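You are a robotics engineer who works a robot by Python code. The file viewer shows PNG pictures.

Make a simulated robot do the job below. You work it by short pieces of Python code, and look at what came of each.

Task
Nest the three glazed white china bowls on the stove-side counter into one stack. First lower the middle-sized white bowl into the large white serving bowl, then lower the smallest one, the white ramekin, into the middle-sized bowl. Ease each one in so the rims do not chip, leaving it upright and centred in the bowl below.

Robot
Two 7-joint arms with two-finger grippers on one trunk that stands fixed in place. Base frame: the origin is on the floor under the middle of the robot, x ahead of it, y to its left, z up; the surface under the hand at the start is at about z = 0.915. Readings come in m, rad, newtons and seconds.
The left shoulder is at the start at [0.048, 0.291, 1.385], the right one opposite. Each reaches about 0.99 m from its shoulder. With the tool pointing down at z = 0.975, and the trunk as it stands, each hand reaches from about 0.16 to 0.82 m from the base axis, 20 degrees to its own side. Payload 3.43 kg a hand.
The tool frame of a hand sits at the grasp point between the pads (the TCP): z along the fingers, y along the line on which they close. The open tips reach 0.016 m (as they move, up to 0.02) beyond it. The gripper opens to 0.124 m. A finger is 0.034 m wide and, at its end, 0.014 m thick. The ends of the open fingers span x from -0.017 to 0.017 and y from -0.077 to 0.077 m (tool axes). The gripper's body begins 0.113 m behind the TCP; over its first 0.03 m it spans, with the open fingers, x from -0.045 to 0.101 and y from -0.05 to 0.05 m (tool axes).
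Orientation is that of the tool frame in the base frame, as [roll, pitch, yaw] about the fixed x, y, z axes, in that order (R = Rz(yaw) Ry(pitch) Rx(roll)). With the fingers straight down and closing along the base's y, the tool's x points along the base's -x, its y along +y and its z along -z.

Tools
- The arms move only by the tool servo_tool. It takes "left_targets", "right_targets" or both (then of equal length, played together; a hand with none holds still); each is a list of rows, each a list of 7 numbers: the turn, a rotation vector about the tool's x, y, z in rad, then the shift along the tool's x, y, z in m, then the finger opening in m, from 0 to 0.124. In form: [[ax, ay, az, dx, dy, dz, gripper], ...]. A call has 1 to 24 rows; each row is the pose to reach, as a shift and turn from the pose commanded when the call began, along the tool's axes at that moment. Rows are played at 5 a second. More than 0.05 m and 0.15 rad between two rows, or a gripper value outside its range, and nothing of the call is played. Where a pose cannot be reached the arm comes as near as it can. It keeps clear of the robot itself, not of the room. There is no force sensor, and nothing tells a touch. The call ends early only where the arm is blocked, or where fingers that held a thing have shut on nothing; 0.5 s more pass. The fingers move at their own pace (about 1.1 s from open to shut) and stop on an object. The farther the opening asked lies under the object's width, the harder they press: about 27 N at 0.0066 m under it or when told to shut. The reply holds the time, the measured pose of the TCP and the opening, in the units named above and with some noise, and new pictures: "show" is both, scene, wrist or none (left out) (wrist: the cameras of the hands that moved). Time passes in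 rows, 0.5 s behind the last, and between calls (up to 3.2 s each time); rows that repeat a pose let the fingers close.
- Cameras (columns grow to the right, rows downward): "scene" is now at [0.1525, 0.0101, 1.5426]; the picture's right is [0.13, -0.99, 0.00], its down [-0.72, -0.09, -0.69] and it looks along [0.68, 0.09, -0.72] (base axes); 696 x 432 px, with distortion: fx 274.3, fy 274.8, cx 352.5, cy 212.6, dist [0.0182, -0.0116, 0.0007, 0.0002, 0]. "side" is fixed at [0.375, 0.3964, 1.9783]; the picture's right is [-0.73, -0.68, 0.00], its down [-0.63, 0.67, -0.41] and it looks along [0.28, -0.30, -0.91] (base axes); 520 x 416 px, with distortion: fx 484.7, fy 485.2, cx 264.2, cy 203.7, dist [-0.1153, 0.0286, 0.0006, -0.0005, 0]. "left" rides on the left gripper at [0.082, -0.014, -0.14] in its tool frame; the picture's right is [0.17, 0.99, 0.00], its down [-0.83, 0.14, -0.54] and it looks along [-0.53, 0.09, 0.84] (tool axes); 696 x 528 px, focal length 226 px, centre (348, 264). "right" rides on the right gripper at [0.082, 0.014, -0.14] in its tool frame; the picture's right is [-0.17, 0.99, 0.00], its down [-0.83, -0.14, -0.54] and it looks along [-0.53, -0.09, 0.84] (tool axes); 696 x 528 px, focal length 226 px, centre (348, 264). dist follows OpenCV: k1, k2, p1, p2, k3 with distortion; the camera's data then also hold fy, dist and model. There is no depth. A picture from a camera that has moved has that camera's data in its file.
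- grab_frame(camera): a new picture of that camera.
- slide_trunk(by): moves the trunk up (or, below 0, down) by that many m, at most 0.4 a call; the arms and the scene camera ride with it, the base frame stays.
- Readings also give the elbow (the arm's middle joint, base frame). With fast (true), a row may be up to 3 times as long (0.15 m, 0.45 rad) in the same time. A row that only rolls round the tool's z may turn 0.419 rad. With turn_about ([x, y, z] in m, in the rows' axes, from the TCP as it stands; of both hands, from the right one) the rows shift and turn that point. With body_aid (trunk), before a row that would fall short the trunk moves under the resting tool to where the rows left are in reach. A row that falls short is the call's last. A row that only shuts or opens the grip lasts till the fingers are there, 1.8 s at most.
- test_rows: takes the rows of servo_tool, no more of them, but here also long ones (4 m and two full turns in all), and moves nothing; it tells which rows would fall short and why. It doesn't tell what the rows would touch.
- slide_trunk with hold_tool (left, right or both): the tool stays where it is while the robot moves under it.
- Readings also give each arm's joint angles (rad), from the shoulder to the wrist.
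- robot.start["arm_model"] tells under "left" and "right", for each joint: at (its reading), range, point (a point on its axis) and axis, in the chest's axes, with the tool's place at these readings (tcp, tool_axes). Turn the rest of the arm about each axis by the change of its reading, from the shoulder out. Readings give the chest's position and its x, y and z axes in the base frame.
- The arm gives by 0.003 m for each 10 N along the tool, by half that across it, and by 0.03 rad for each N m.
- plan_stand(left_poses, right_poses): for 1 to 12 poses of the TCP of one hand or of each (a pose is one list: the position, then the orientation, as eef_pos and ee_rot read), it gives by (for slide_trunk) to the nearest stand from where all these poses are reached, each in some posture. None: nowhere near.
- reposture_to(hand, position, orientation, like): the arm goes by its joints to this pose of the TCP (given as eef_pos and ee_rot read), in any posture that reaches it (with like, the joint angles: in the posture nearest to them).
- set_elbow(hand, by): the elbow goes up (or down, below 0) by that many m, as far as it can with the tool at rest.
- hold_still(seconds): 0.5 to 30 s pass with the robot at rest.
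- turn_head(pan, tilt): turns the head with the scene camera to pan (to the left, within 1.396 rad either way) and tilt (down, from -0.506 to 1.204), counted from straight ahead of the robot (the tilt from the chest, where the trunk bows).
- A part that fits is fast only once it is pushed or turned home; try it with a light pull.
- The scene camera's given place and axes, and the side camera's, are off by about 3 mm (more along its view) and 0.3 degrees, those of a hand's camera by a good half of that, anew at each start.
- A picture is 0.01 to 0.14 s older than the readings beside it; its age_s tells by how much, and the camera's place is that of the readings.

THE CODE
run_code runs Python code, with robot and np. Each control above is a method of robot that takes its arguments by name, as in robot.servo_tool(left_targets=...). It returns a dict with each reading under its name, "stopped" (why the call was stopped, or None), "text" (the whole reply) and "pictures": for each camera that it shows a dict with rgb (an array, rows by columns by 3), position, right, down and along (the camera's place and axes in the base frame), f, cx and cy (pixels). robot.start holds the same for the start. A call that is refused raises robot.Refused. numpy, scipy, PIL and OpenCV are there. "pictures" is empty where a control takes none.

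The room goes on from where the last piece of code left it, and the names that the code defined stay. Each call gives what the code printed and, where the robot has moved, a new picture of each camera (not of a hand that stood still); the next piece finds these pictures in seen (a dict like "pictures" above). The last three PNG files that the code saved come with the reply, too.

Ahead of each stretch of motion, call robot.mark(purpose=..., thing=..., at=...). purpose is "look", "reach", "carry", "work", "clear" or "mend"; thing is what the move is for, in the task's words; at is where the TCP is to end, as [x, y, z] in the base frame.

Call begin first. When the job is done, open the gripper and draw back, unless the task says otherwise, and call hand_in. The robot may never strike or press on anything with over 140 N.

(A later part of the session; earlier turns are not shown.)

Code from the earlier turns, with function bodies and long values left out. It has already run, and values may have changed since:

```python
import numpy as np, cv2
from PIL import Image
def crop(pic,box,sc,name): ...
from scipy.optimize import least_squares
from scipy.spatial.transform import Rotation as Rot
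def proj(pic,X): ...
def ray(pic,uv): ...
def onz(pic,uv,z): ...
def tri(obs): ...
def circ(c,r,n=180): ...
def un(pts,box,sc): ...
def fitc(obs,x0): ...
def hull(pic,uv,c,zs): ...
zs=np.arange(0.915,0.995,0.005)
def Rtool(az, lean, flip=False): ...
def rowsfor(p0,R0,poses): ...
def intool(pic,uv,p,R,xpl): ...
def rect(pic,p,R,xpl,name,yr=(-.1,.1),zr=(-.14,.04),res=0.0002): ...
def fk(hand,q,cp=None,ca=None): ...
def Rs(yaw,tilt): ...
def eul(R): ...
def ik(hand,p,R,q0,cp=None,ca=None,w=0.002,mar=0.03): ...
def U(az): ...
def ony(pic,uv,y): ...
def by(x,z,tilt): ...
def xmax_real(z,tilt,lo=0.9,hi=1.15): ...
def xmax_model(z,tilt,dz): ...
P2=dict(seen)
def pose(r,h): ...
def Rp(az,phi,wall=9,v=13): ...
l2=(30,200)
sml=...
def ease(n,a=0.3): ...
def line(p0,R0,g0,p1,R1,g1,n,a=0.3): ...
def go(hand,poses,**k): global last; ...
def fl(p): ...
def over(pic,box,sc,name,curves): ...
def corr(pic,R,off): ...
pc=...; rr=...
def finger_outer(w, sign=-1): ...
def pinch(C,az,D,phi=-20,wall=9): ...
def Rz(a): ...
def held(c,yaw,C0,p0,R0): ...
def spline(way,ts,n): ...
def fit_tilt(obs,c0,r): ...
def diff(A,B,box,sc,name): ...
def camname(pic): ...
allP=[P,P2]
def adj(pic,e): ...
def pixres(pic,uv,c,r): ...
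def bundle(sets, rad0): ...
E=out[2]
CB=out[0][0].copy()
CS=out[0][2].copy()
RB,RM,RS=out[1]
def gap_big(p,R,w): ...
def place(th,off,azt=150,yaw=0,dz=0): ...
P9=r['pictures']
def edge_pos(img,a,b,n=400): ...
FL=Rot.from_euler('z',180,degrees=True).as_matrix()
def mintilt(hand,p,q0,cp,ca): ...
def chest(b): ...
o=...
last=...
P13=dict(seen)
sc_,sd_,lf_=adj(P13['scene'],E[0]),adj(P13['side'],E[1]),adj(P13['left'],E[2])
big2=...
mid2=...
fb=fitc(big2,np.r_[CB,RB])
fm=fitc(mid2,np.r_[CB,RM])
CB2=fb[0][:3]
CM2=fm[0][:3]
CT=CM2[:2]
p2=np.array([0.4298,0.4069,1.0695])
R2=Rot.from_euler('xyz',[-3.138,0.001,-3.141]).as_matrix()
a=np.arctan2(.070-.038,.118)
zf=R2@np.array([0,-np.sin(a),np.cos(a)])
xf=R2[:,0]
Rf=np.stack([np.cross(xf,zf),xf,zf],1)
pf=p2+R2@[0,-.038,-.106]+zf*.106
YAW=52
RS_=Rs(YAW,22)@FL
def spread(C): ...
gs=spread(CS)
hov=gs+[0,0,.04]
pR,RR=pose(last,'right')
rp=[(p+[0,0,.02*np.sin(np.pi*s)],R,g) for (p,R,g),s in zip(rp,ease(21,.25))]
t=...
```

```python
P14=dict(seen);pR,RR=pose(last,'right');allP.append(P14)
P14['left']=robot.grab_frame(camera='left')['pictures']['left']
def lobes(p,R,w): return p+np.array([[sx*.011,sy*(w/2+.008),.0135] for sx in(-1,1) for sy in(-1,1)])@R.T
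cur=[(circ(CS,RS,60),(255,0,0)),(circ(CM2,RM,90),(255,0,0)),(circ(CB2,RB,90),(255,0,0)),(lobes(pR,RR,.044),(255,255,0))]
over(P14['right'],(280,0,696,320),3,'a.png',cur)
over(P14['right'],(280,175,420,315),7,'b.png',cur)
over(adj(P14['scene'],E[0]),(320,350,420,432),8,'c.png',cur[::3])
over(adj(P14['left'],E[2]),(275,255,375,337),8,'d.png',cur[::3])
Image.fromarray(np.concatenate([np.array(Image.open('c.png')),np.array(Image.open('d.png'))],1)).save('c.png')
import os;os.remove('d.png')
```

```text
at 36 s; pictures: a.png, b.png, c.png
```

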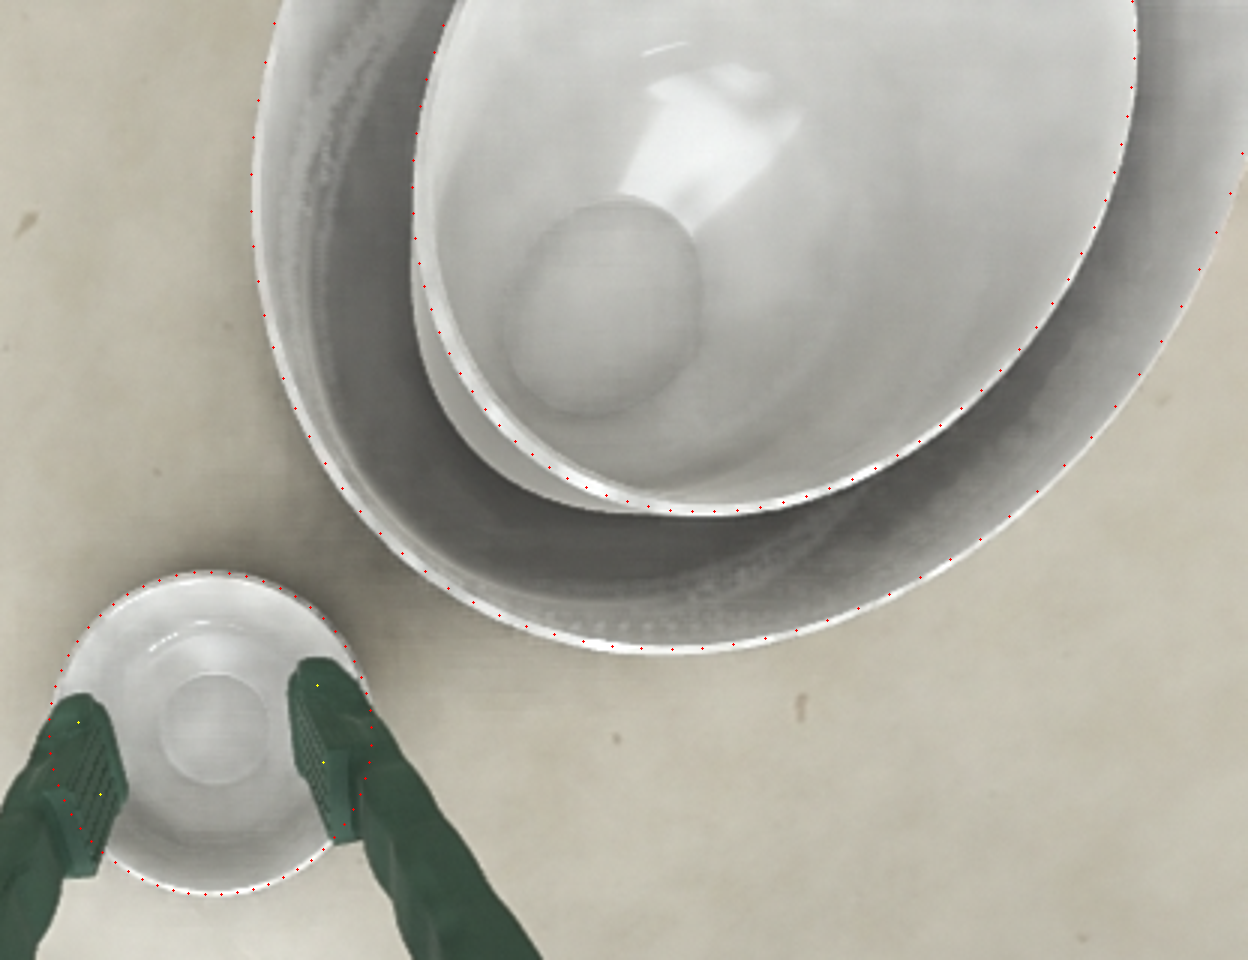

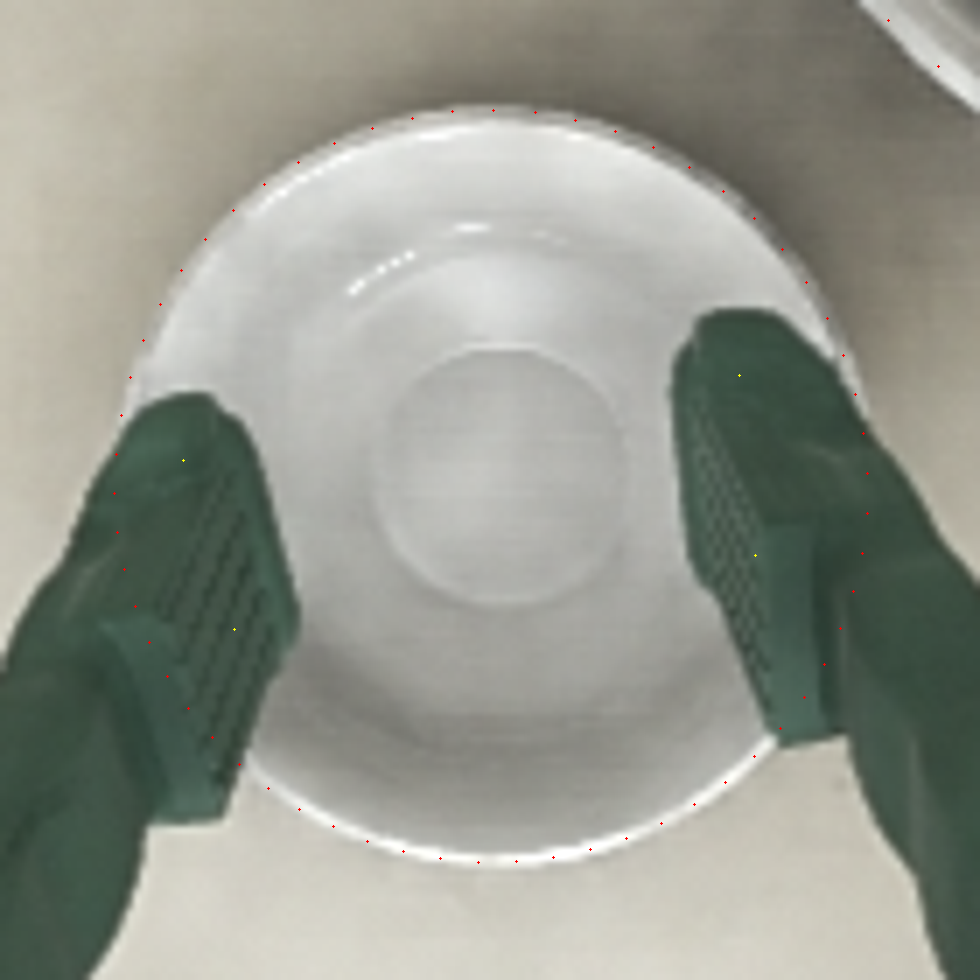

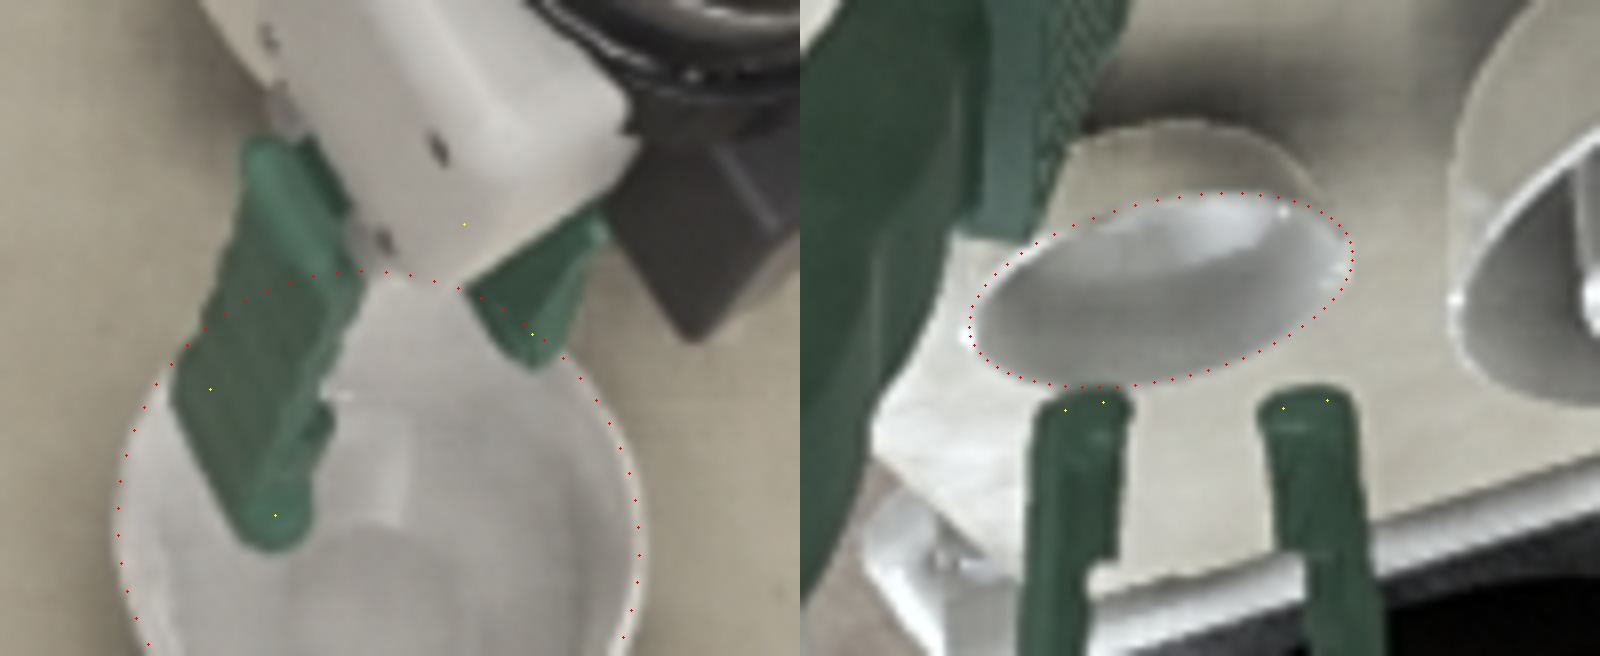

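```python
g2=gs+[0.0003,-0.0002,-0.0007]
r=go('right',line(pR,RR,.042,g2,RS_,.042,5,0.45)+[(g2,RS_,.042),(g2,RS_,.063)],show='both')
P15=r['pictures'];P15['left']=robot.grab_frame(camera='left')['pictures']['left'];pR,RR=pose(last,'right')
cur=[(circ(CS,RS,60),(255,0,0)),(lobes(pR,RR,r['right_gripper_width']),(255,255,0))]
over(P15['right'],(265,175,435,345),6,'a.png',cur)
over(adj(P15['left'],E[2]),(275,255,375,337),8,'b.png',cur)
```

```text
stopped None t 42.2 pos [0.5433 0.0987 0.959 ] err [-0.0015  0.0003 -0.0011] rot err [ 0.0011 -0.001  -0.0013] w 0.0541 
 q [2.435, 0.037, -1.635, 1.737, -1.204, -0.026, -0.745] elbow [0.4716, -0.2702, 1.2793] chest [0.0801, -0.0003, 1.1907]
at 42 s; pictures: scene, right, side, a.png, b.png
```

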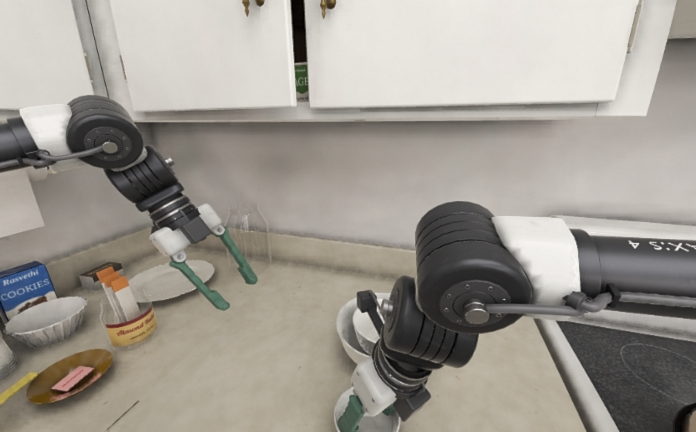

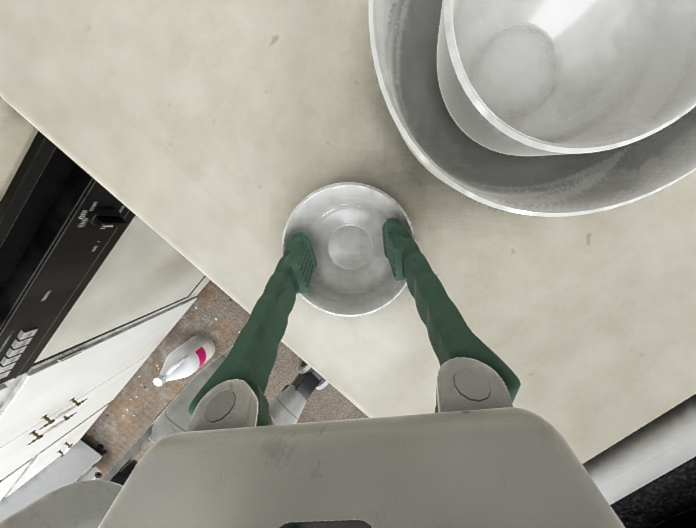

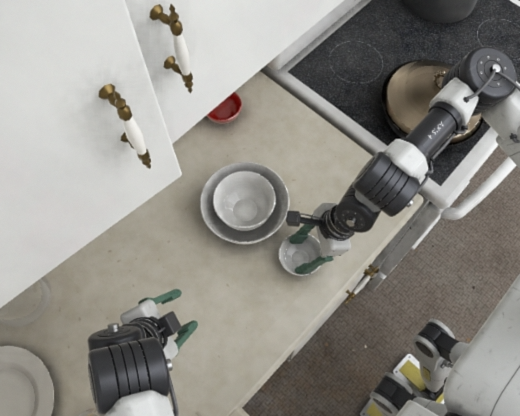

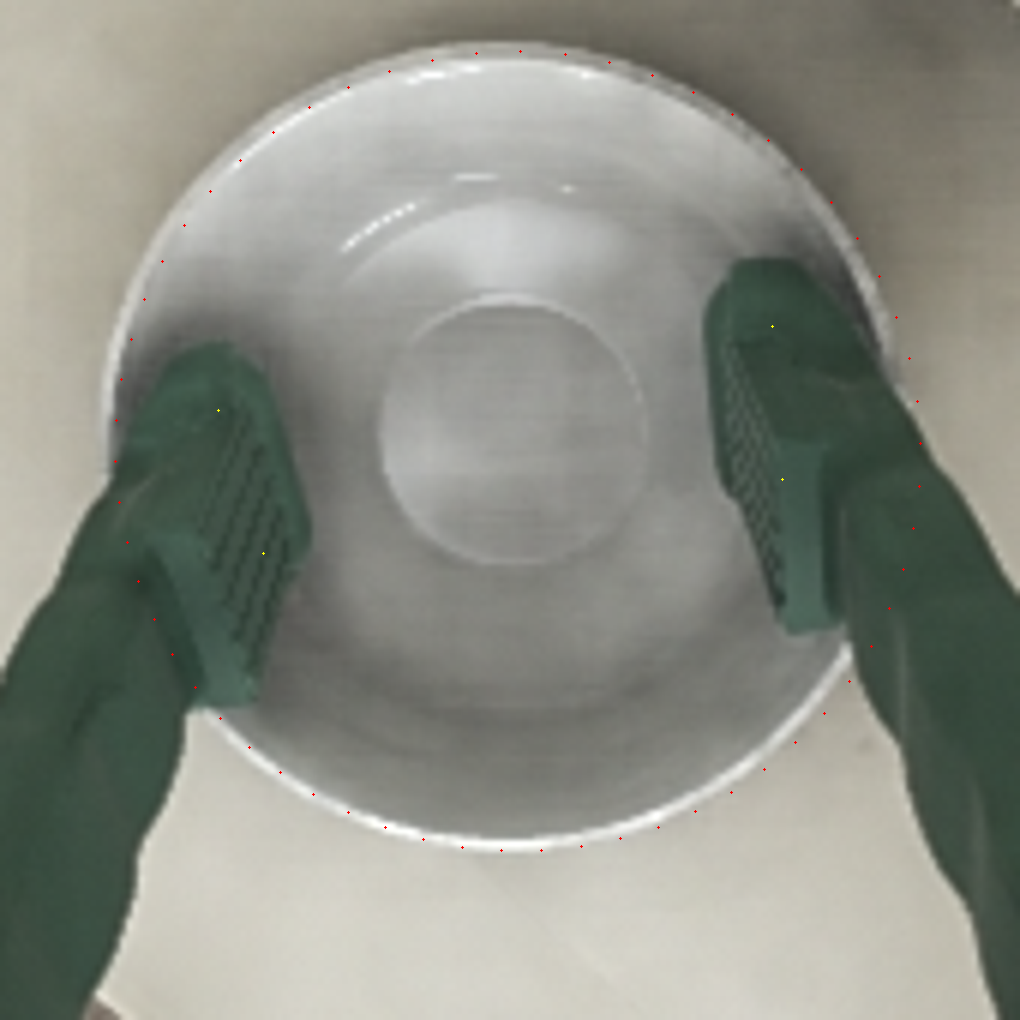

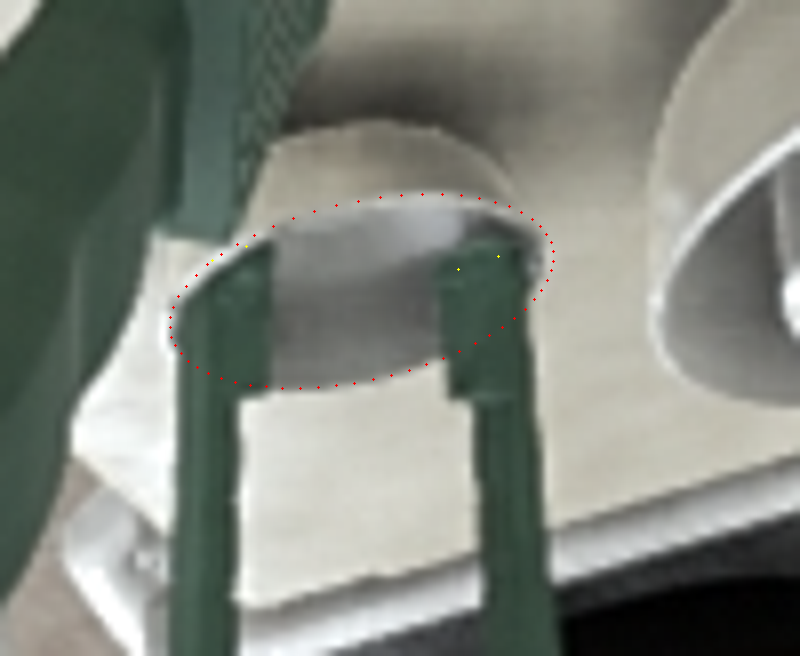

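```python
pG2,RG2=pR.copy(),RR.copy()
robot.mark(purpose="carry",thing="white ramekin",at=fl(spread(np.r_[CT,.971])))
r=go('right',line(pR,RR,.063,pR+[0,0,.008],RR,.063,3,0.5),show='both')
P16=r['pictures'];P16['left']=robot.grab_frame(camera='left')['pictures']['left'];pR,RR=pose(last,'right')
segR=[((348,176),(348,184)),((350,322),(350,314)),((300,195),(306,201))]
for X in(P15,P16):print([edge_pos(X['right']['rgb'],*s) for s in segR])
diff(P16['right']['rgb'],P15['right']['rgb'],(265,175,435,345),6,'a.png')
diff(P16['left']['rgb'],P15['left']['rgb'],(275,255,375,337),8,'b.png')
```

```text
stopped None t 43.3 pos [0.544  0.0982 0.9669] err [ 0.0007 -0.0005 -0.0001] rot err [0. 0. 0.] w 0.0541 
 q [2.463, 0.038, -1.639, 1.737, -1.199, 0.0, -0.738] elbow [0.4654, -0.2733, 1.2889] chest [0.0809, -0.0, 1.1887]
[5.47, 5.65, 7.0]
[5.51, 7.3, 7.02]
at 43 s; pictures: scene, right, side, a.png, b.png
```

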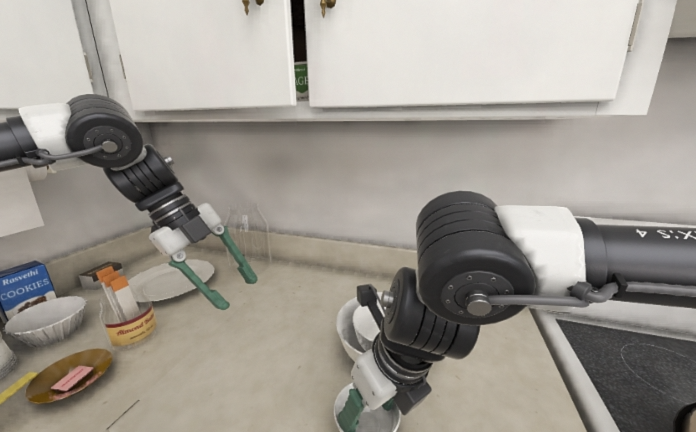

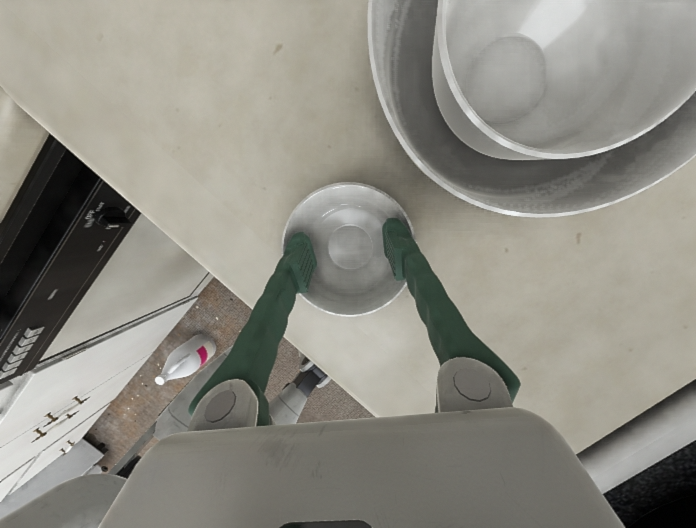

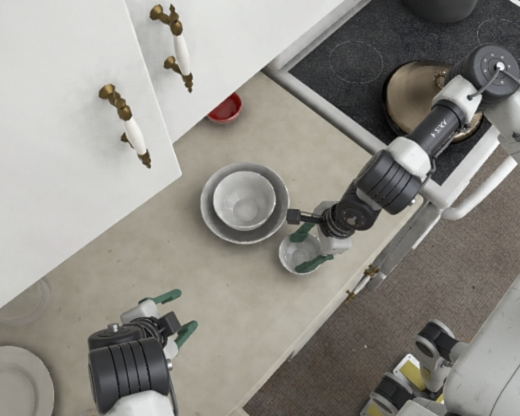

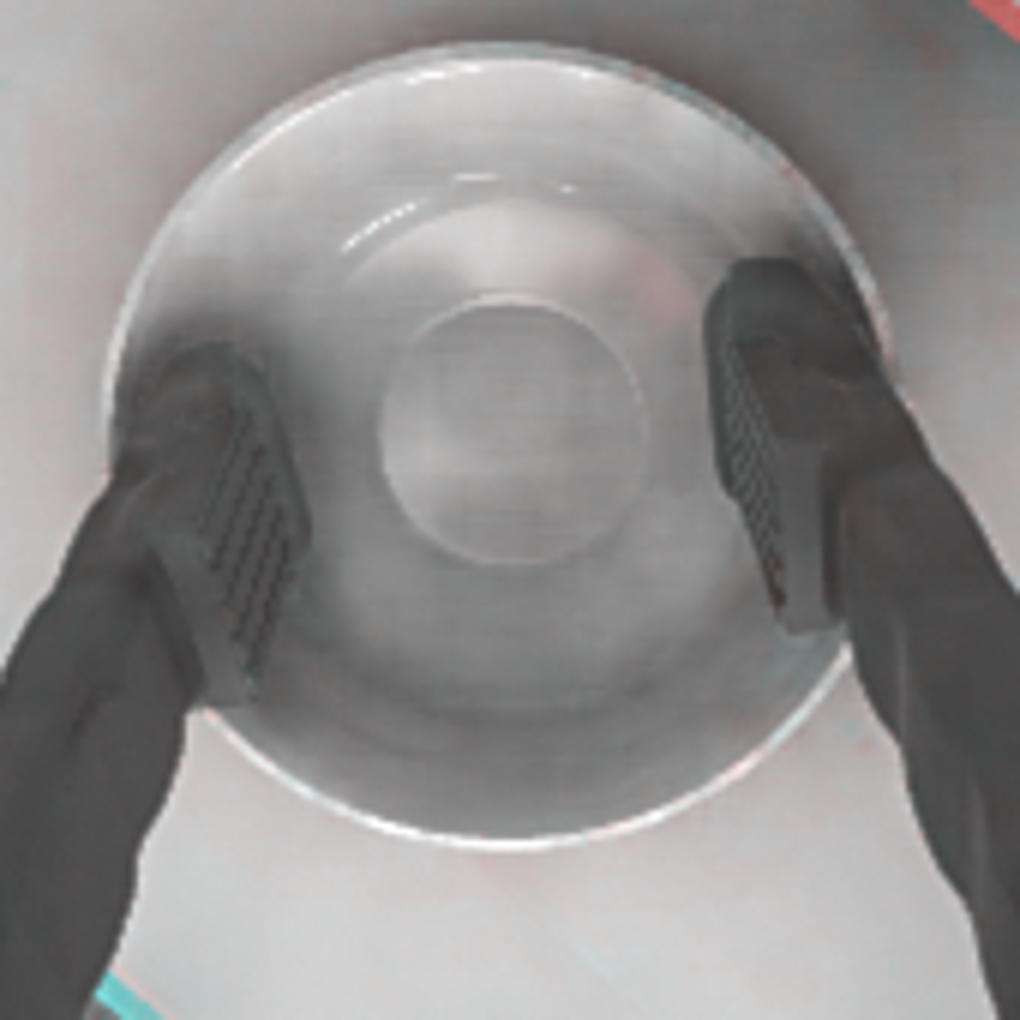

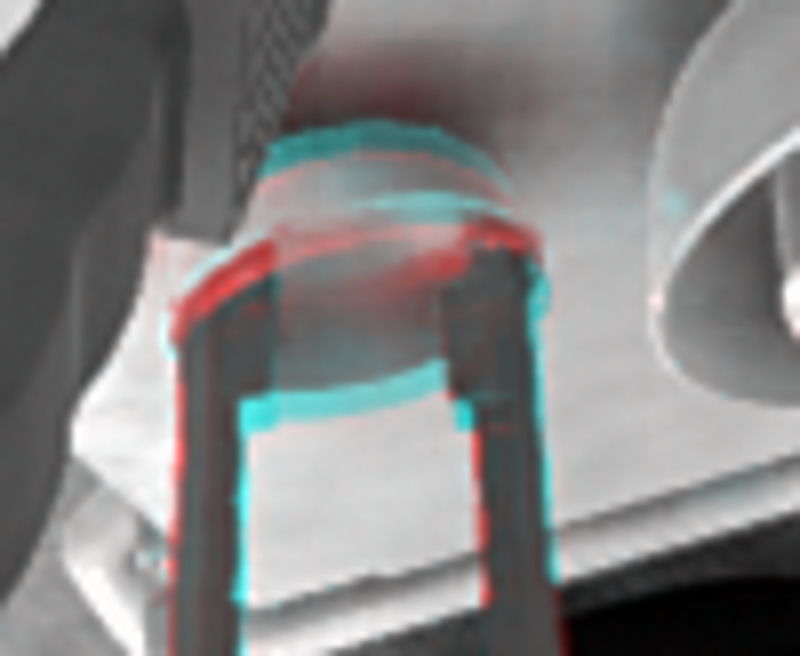

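```python
rim15=un([(101,420),(125,290),(190,185),(300,92),(410,52),(510,42),(630,58),(740,112),(830,205),(890,335),(815,700),(730,785),(620,838),(510,853),(390,834),(280,783),(210,715)],(265,175),6)
f_=least_squares(lambda p:np.linalg.norm(onz(P15['right'],rim15,CS[2])[:,:2]-p[:2],axis=1)-p[2],[.54,.1,.05]).x;print('ramekin',f_)
CS2=np.r_[f_[:2],CS[2]]
flo=[(sd_,un([(302,420),(325,368),(387,342),(448,365),(471,420),(447,475),(385,497),(325,472)],(190,150),7)),(sc_,un([(428,470),(465,443),(520,433),(570,445),(605,470)],(320,280),8)),
(P14['right'],un([(505,325),(530,250),(580,206),(630,196),(680,222),(703,290),(680,365),(630,407),(580,416),(530,393)],(280,0),3))]
print('floor',fitc(flo,[.71,.1,.93,.03]))
mid2.append((P14['right'],un([(458,2),(428,90),(415,200),(430,315),(480,415),(560,480),(640,510),(720,517),(820,498),(930,442),(1030,345),(1100,228),(1135,100),(1137,10)],(280,0),3)))
fm=fitc(mid2,np.r_[CB,RM]);print('mid',fm);CT=fm[0][:2]
c0=CS2+(pR-pG2)
way=[c0,c0+[0,0,.004],[.548,.101,1.01],[.570,.101,1.046],[.630,.101,1.055],[.685,.102,1.046],[CT[0]-.007,CT[1],1.022],[CT[0],CT[1],.993],[CT[0],CT[1],.981],[CT[0],CT[1],.980]]
carry=[(c+(pG2-CS2),RG2,.063) for c in spline(way,[0,1,4,7,10,13,16,19,21,22],22)]
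t=robot.test_rows(right_targets=rowsfor(pR,RR,carry+[(carry[-1][0]-[0,0,.01],RG2,.063)]))['text'];print(t)
if t.startswith('every'):
    r=go('right',carry,show='both')
    P17=r['pictures'];P17['left']=robot.grab_frame(camera='left')['pictures']['left'];pR,RR=pose(last,'right')
    print([edge_pos(P17['right']['rgb'],*s) for s in segR]);cs=pR+RR@RG2.T@(CS2-pG2);print(cs)
    cur=[(circ(cs,RS,60),(0,0,255)),(circ(fm[0][:3],RM,90),(255,0,0)),(circ(CB2,RB,90),(255,0,0))]
    over(P17['right'],(180,80,520,420),3,'a.png',cur)
```

```text
ramekin [0.5451 0.1018 0.0496]
floor (array([0.7162, 0.1023, 0.9321, 0.0285]), np.float64(0.0007772179548467435))
mid (array([0.7156, 0.102 , 0.9937, 0.0697]), np.float64(0.0013451620471336056))
every row is in reach
stopped None t 50.2 pos [0.7141 0.1005 0.9823] err [0.0003 0.0016 0.0001] rot err [0. 0. 0.] w 0.0541 
 q [2.482, -0.119, -1.843, 1.014, -1.08, 0.321, -1.222] elbow [0.4581, -0.2151, 1.2864] chest [0.0797, 0.0002, 1.1907]
[5.49, 5.65, 4.78]
[0.7159 0.1036 0.9801]
at 50 s; pictures: scene, right, side, a.png
```

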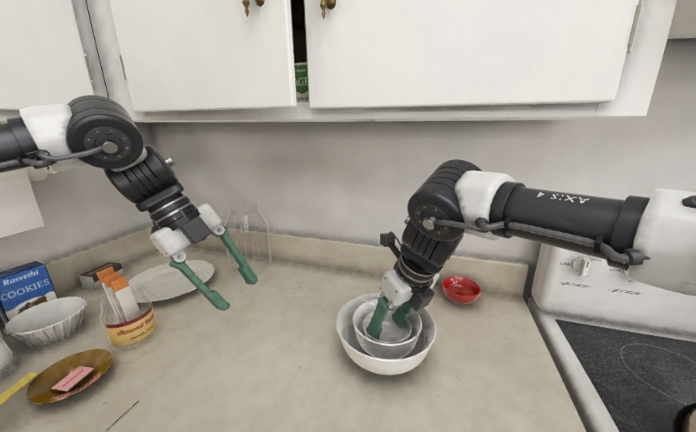

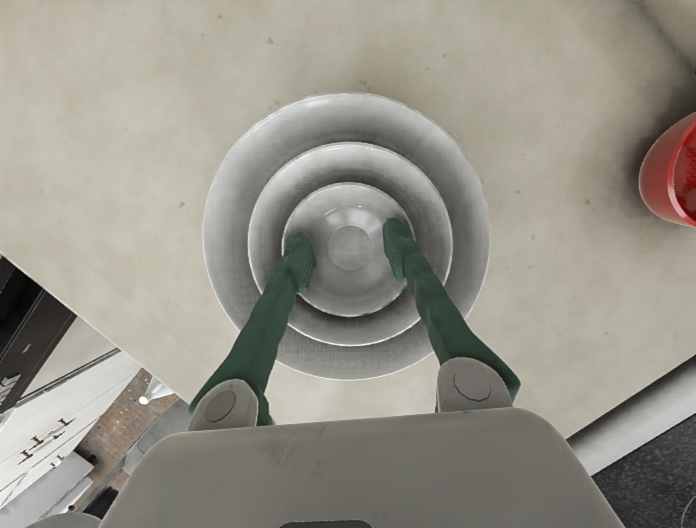

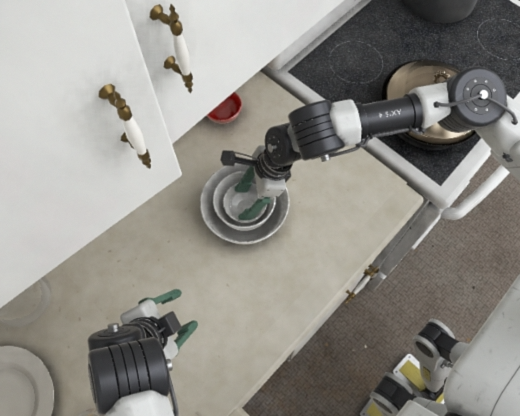

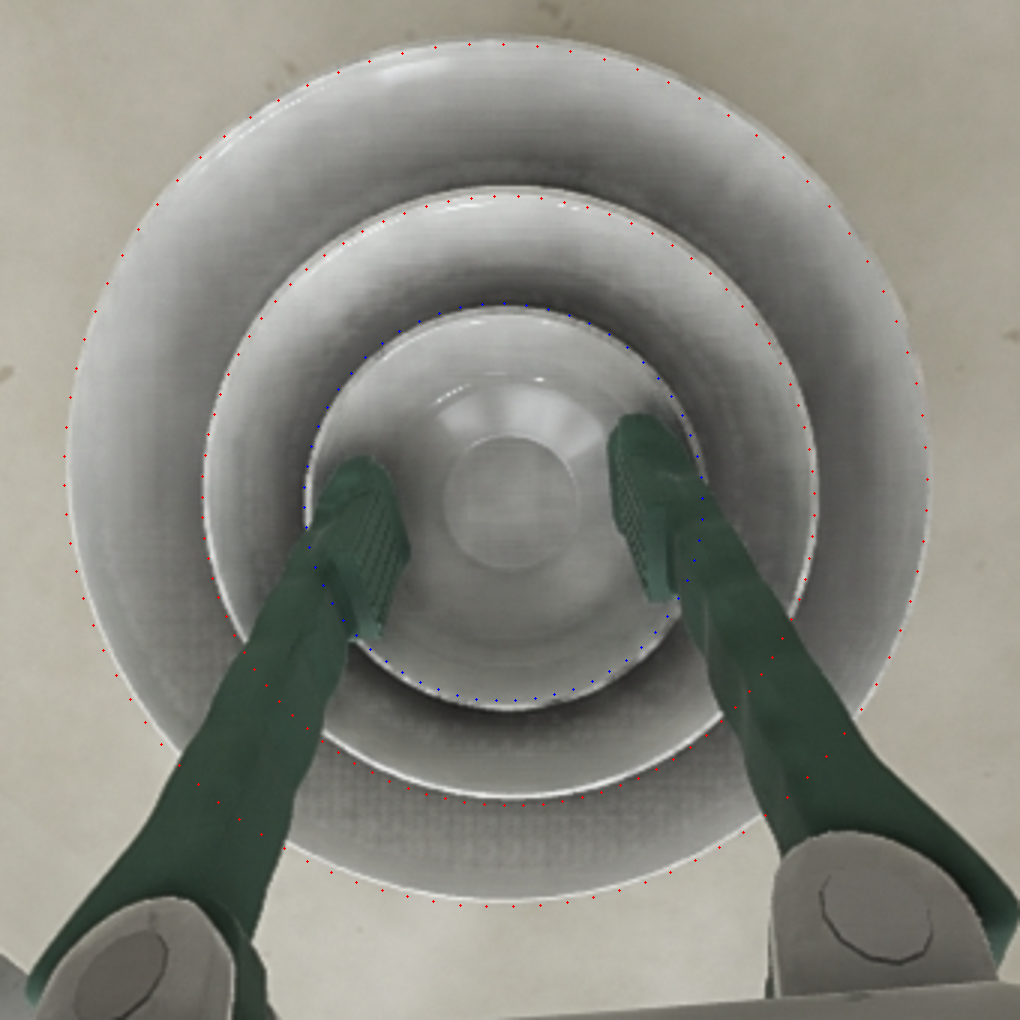

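```python
def c2(pic,uv,z): return least_squares(lambda p:np.linalg.norm(onz(pic,uv,z)[:,:2]-p[:2],axis=1)-p[2],[.71,.1,.06]).x
m17=un([(202,490),(228,368),(300,268),(400,205),(510,184),(630,206),(735,278),(800,385),(819,495),(797,608),(700,733),(610,784),(510,800),(410,782),(335,742),(235,630)],(180,80),3)
b17=un([(66,470),(110,280),(230,128),(370,54),(500,35),(660,66),(810,168),(905,325),(930,480),(880,675),(700,852),(500,902),(310,858),(140,712)],(180,80),3)
a_,b_,c_=c2(P17['right'],rim15,cs[2]),c2(P17['right'],m17,.9937),c2(P17['right'],b17,.9922);print(a_,b_,c_)
dxy=b_[:2]-a_[:2];print(dxy)
z0=pR[2]
r=go('right',line(pR,RR,.063,pR+np.r_[dxy,-.004],RR,.063,2,0.5)+line(pR+np.r_[dxy,-.004],RR,.063,pR+np.r_[dxy,-.0072],RR,.063,3,0.3),show='both')
P18=r['pictures'];P18['left']=robot.grab_frame(camera='left')['pictures']['left'];pR,RR=pose(last,'right')
diff(P18['right']['rgb'],P17['right']['rgb'],(180,80,520,420),3,'a.png')
diff(P18['scene']['rgb'],P17['scene']['rgb'],(320,265,450,385),8,'b.png')
```

```text
[0.7155 0.102  0.05  ] [0.7175 0.1029 0.0694] [0.7135 0.1059 0.0983]
[0.0021 0.0009]
stopped None t 53.6 pos [0.7165 0.1019 0.9761] err [0.0003 0.0005 0.001 ] rot err [0. 0. 0.] w 0.0544 
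 q [2.445, -0.126, -1.803, 0.981, -1.11, 0.286, -1.264] elbow [0.4603, -0.2124, 1.2762] chest [0.0796, -0.001, 1.1914]
at 54 s; pictures: scene, right, side, a.png, b.png
```

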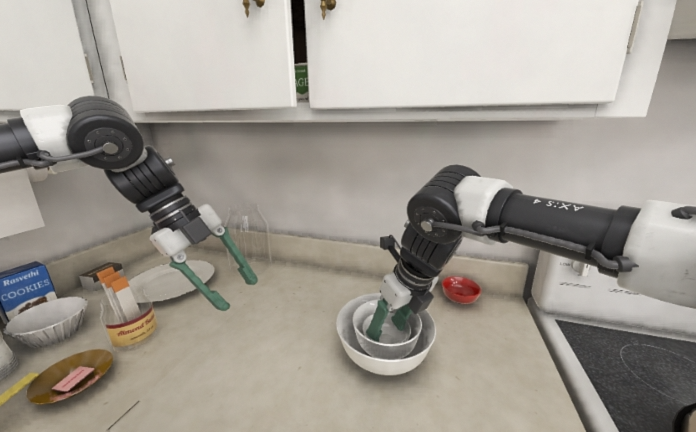

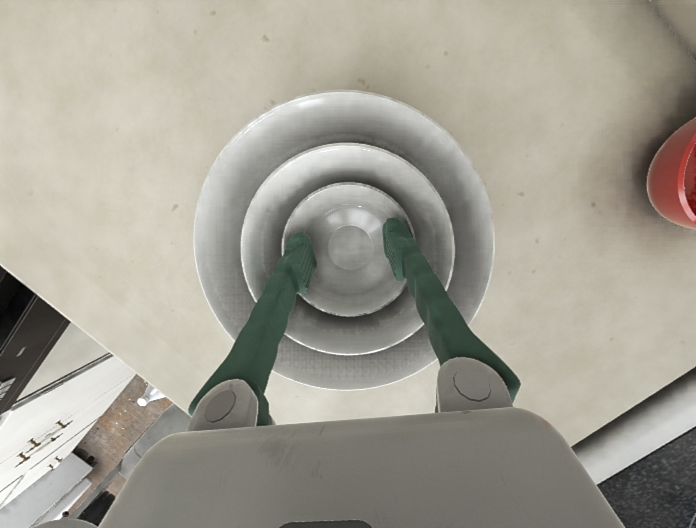

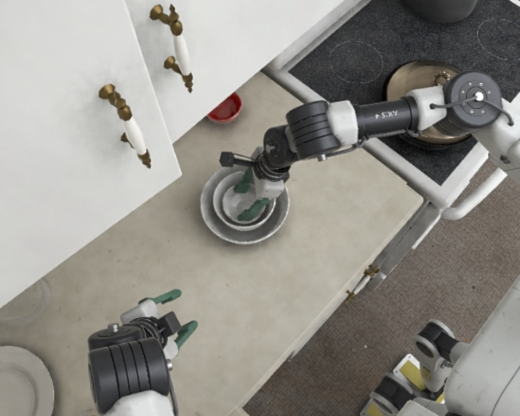

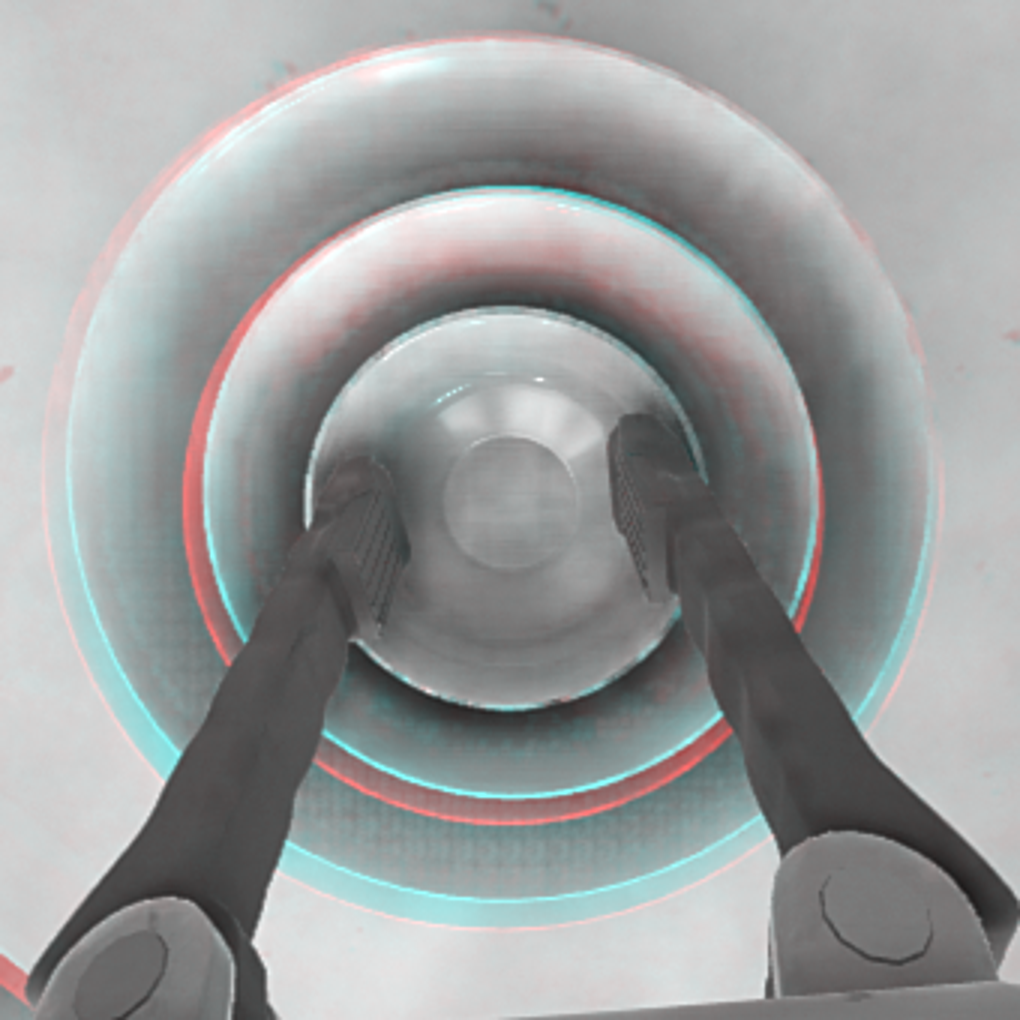

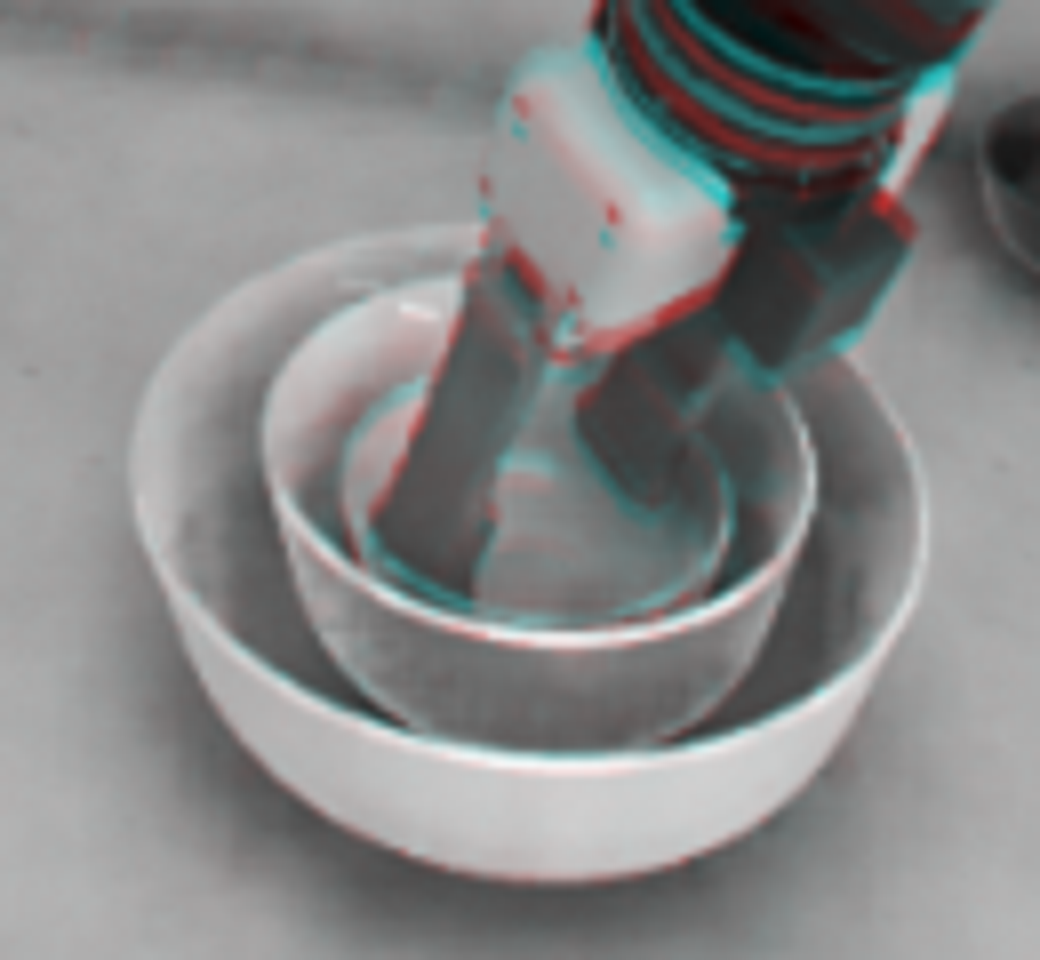

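```python
robot.mark(purpose="clear",thing="white ramekin",at=[.55,-.05,1.10])
pd=pR+[0,0,-.0008]
r=go('right',[(pd,RR,.063),(pd,RR,.063),(pd,RR,.036)],show='both')
P19=r['pictures'];pR,RR=pose(last,'right')
diff(P19['right']['rgb'],P18['right']['rgb'],(180,80,520,420),3,'a.png')
```

```text
stopped None t 54.8 pos [0.7161 0.1022 0.9757] err [-0.0004  0.0003  0.0004] rot err [0. 0. 0.] w 0.0357 
 q [2.443, -0.126, -1.803, 0.983, -1.11, 0.283, -1.26] elbow [0.4603, -0.2124, 1.2762] chest [0.0795, -0.001, 1.1914]
at 55 s; pictures: scene, right, side, a.png
```

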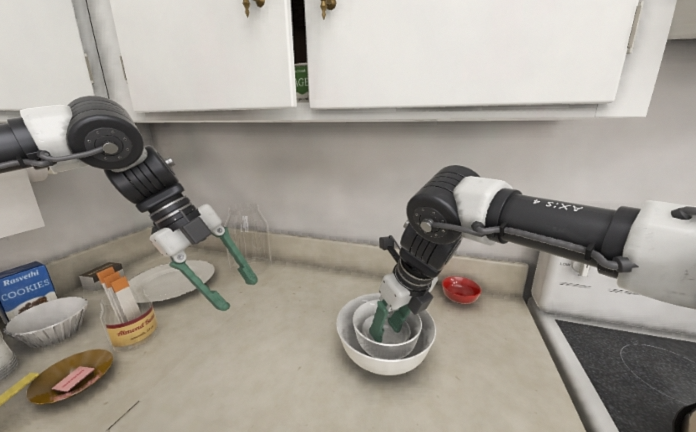

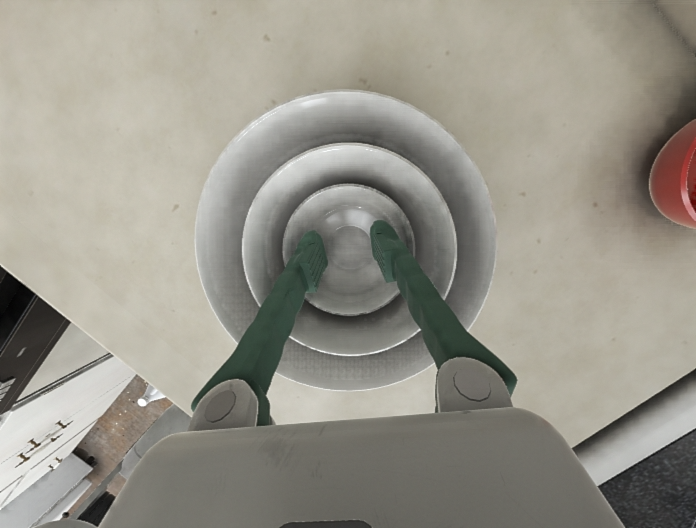

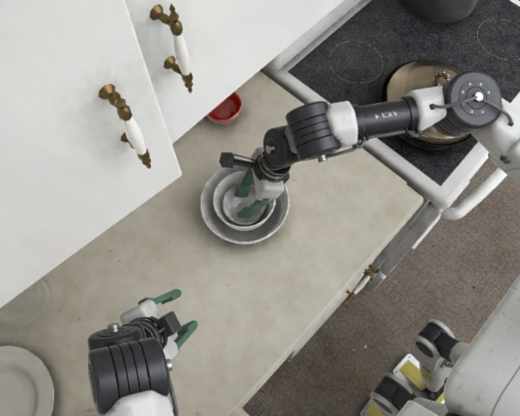

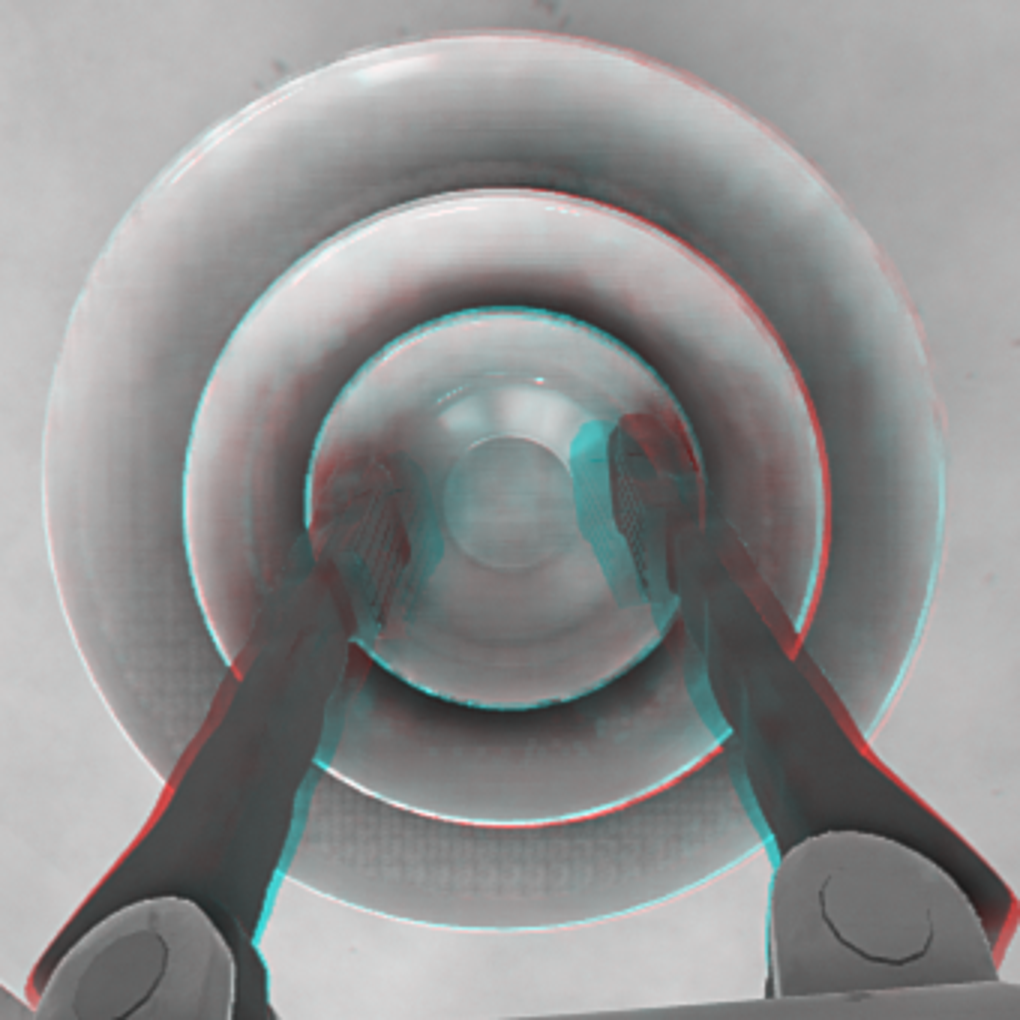

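```python
ax=-RR[:,2]*0.7+np.array([0,0,.3]);ax/=np.linalg.norm(ax)
way=[pR,pR+ax*.005,pR+ax*.065,[.635,.03,1.075],[.553,-.048,1.09],[.55,-.05,1.09]]
rp=[(w,RR,.036 if i<7 else .124) for i,w in enumerate(spline(way,[0,1,4,8,12,13],13))]
kw=dict(right_targets=rowsfor(pR,RR,rp),left_targets=[[0,0,0,0,0,0,.05 if i<7 else .124] for i in range(13)])
t=robot.test_rows(**kw)['text'];print(t)
if t.startswith('every'):
    robot.mark(purpose="clear",thing="white ramekin",at=[.55,-.05,1.09])
    r=robot.servo_tool(**kw,show='both');last=r;print(r['text'])
    F={c:robot.grab_frame(camera=c)['pictures'][c] for c in('scene','side')}
    cur=[(circ(np.r_[CT,.9725],RS,40),(0,0,255)),(circ(fm[0][:3],RM,50),(255,0,0)),(circ(CB2,RB,60),(255,0,0))]
    over(adj(F['scene'],E[0]),(320,280,450,390),7,'a.png',cur)
    over(adj(F['side'],E[1]),(190,150,300,255),8,'b.png',cur)
    diff(F['scene']['rgb'],P2['scene']['rgb'],(0,0,696,432),2,'c.png')
```

```text
every row is in reach
clock: 57.9
left_eef_pos: [0.6125, 0.3791, 1.0815]
left_ee_rot: [2.8, 0.356, 1.148]
left_gripper_width: 0.1234
left_joint angles: [-0.269, 2.135, 1.105, 1.63, -1.239, 0.634, 0.379]
left_elbow: [0.2818, 0.6024, 1.3189]
right_eef_pos: [0.5487, -0.0519, 1.0885]
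right_ee_rot: [3.139, -0.388, 0.907]
right_gripper_width: 0.1241
right_joint angles: [2.665, 0.426, -1.545, 1.943, -1.299, 0.262, -0.845]
right_elbow: [0.4175, -0.4204, 1.3521]
left joints allow a turn about the tool's z of: [3.84, -2.618]
right joints allow a turn about the tool's z of: [3.84, -2.269]
trunk travel left (down, up): [-0.331, 0.26]
chest position: [0.0796, -0.0006, 1.1912]
chest axes: [[0.827, 0.0, -0.5623], [0.0, 1.0, 0.0], [0.5623, 0.0, 0.827]]
head pan, tilt: [0.298, 0.307]
at 58 s; pictures: scene, right, left, side, a.png, b.png, c.png
```

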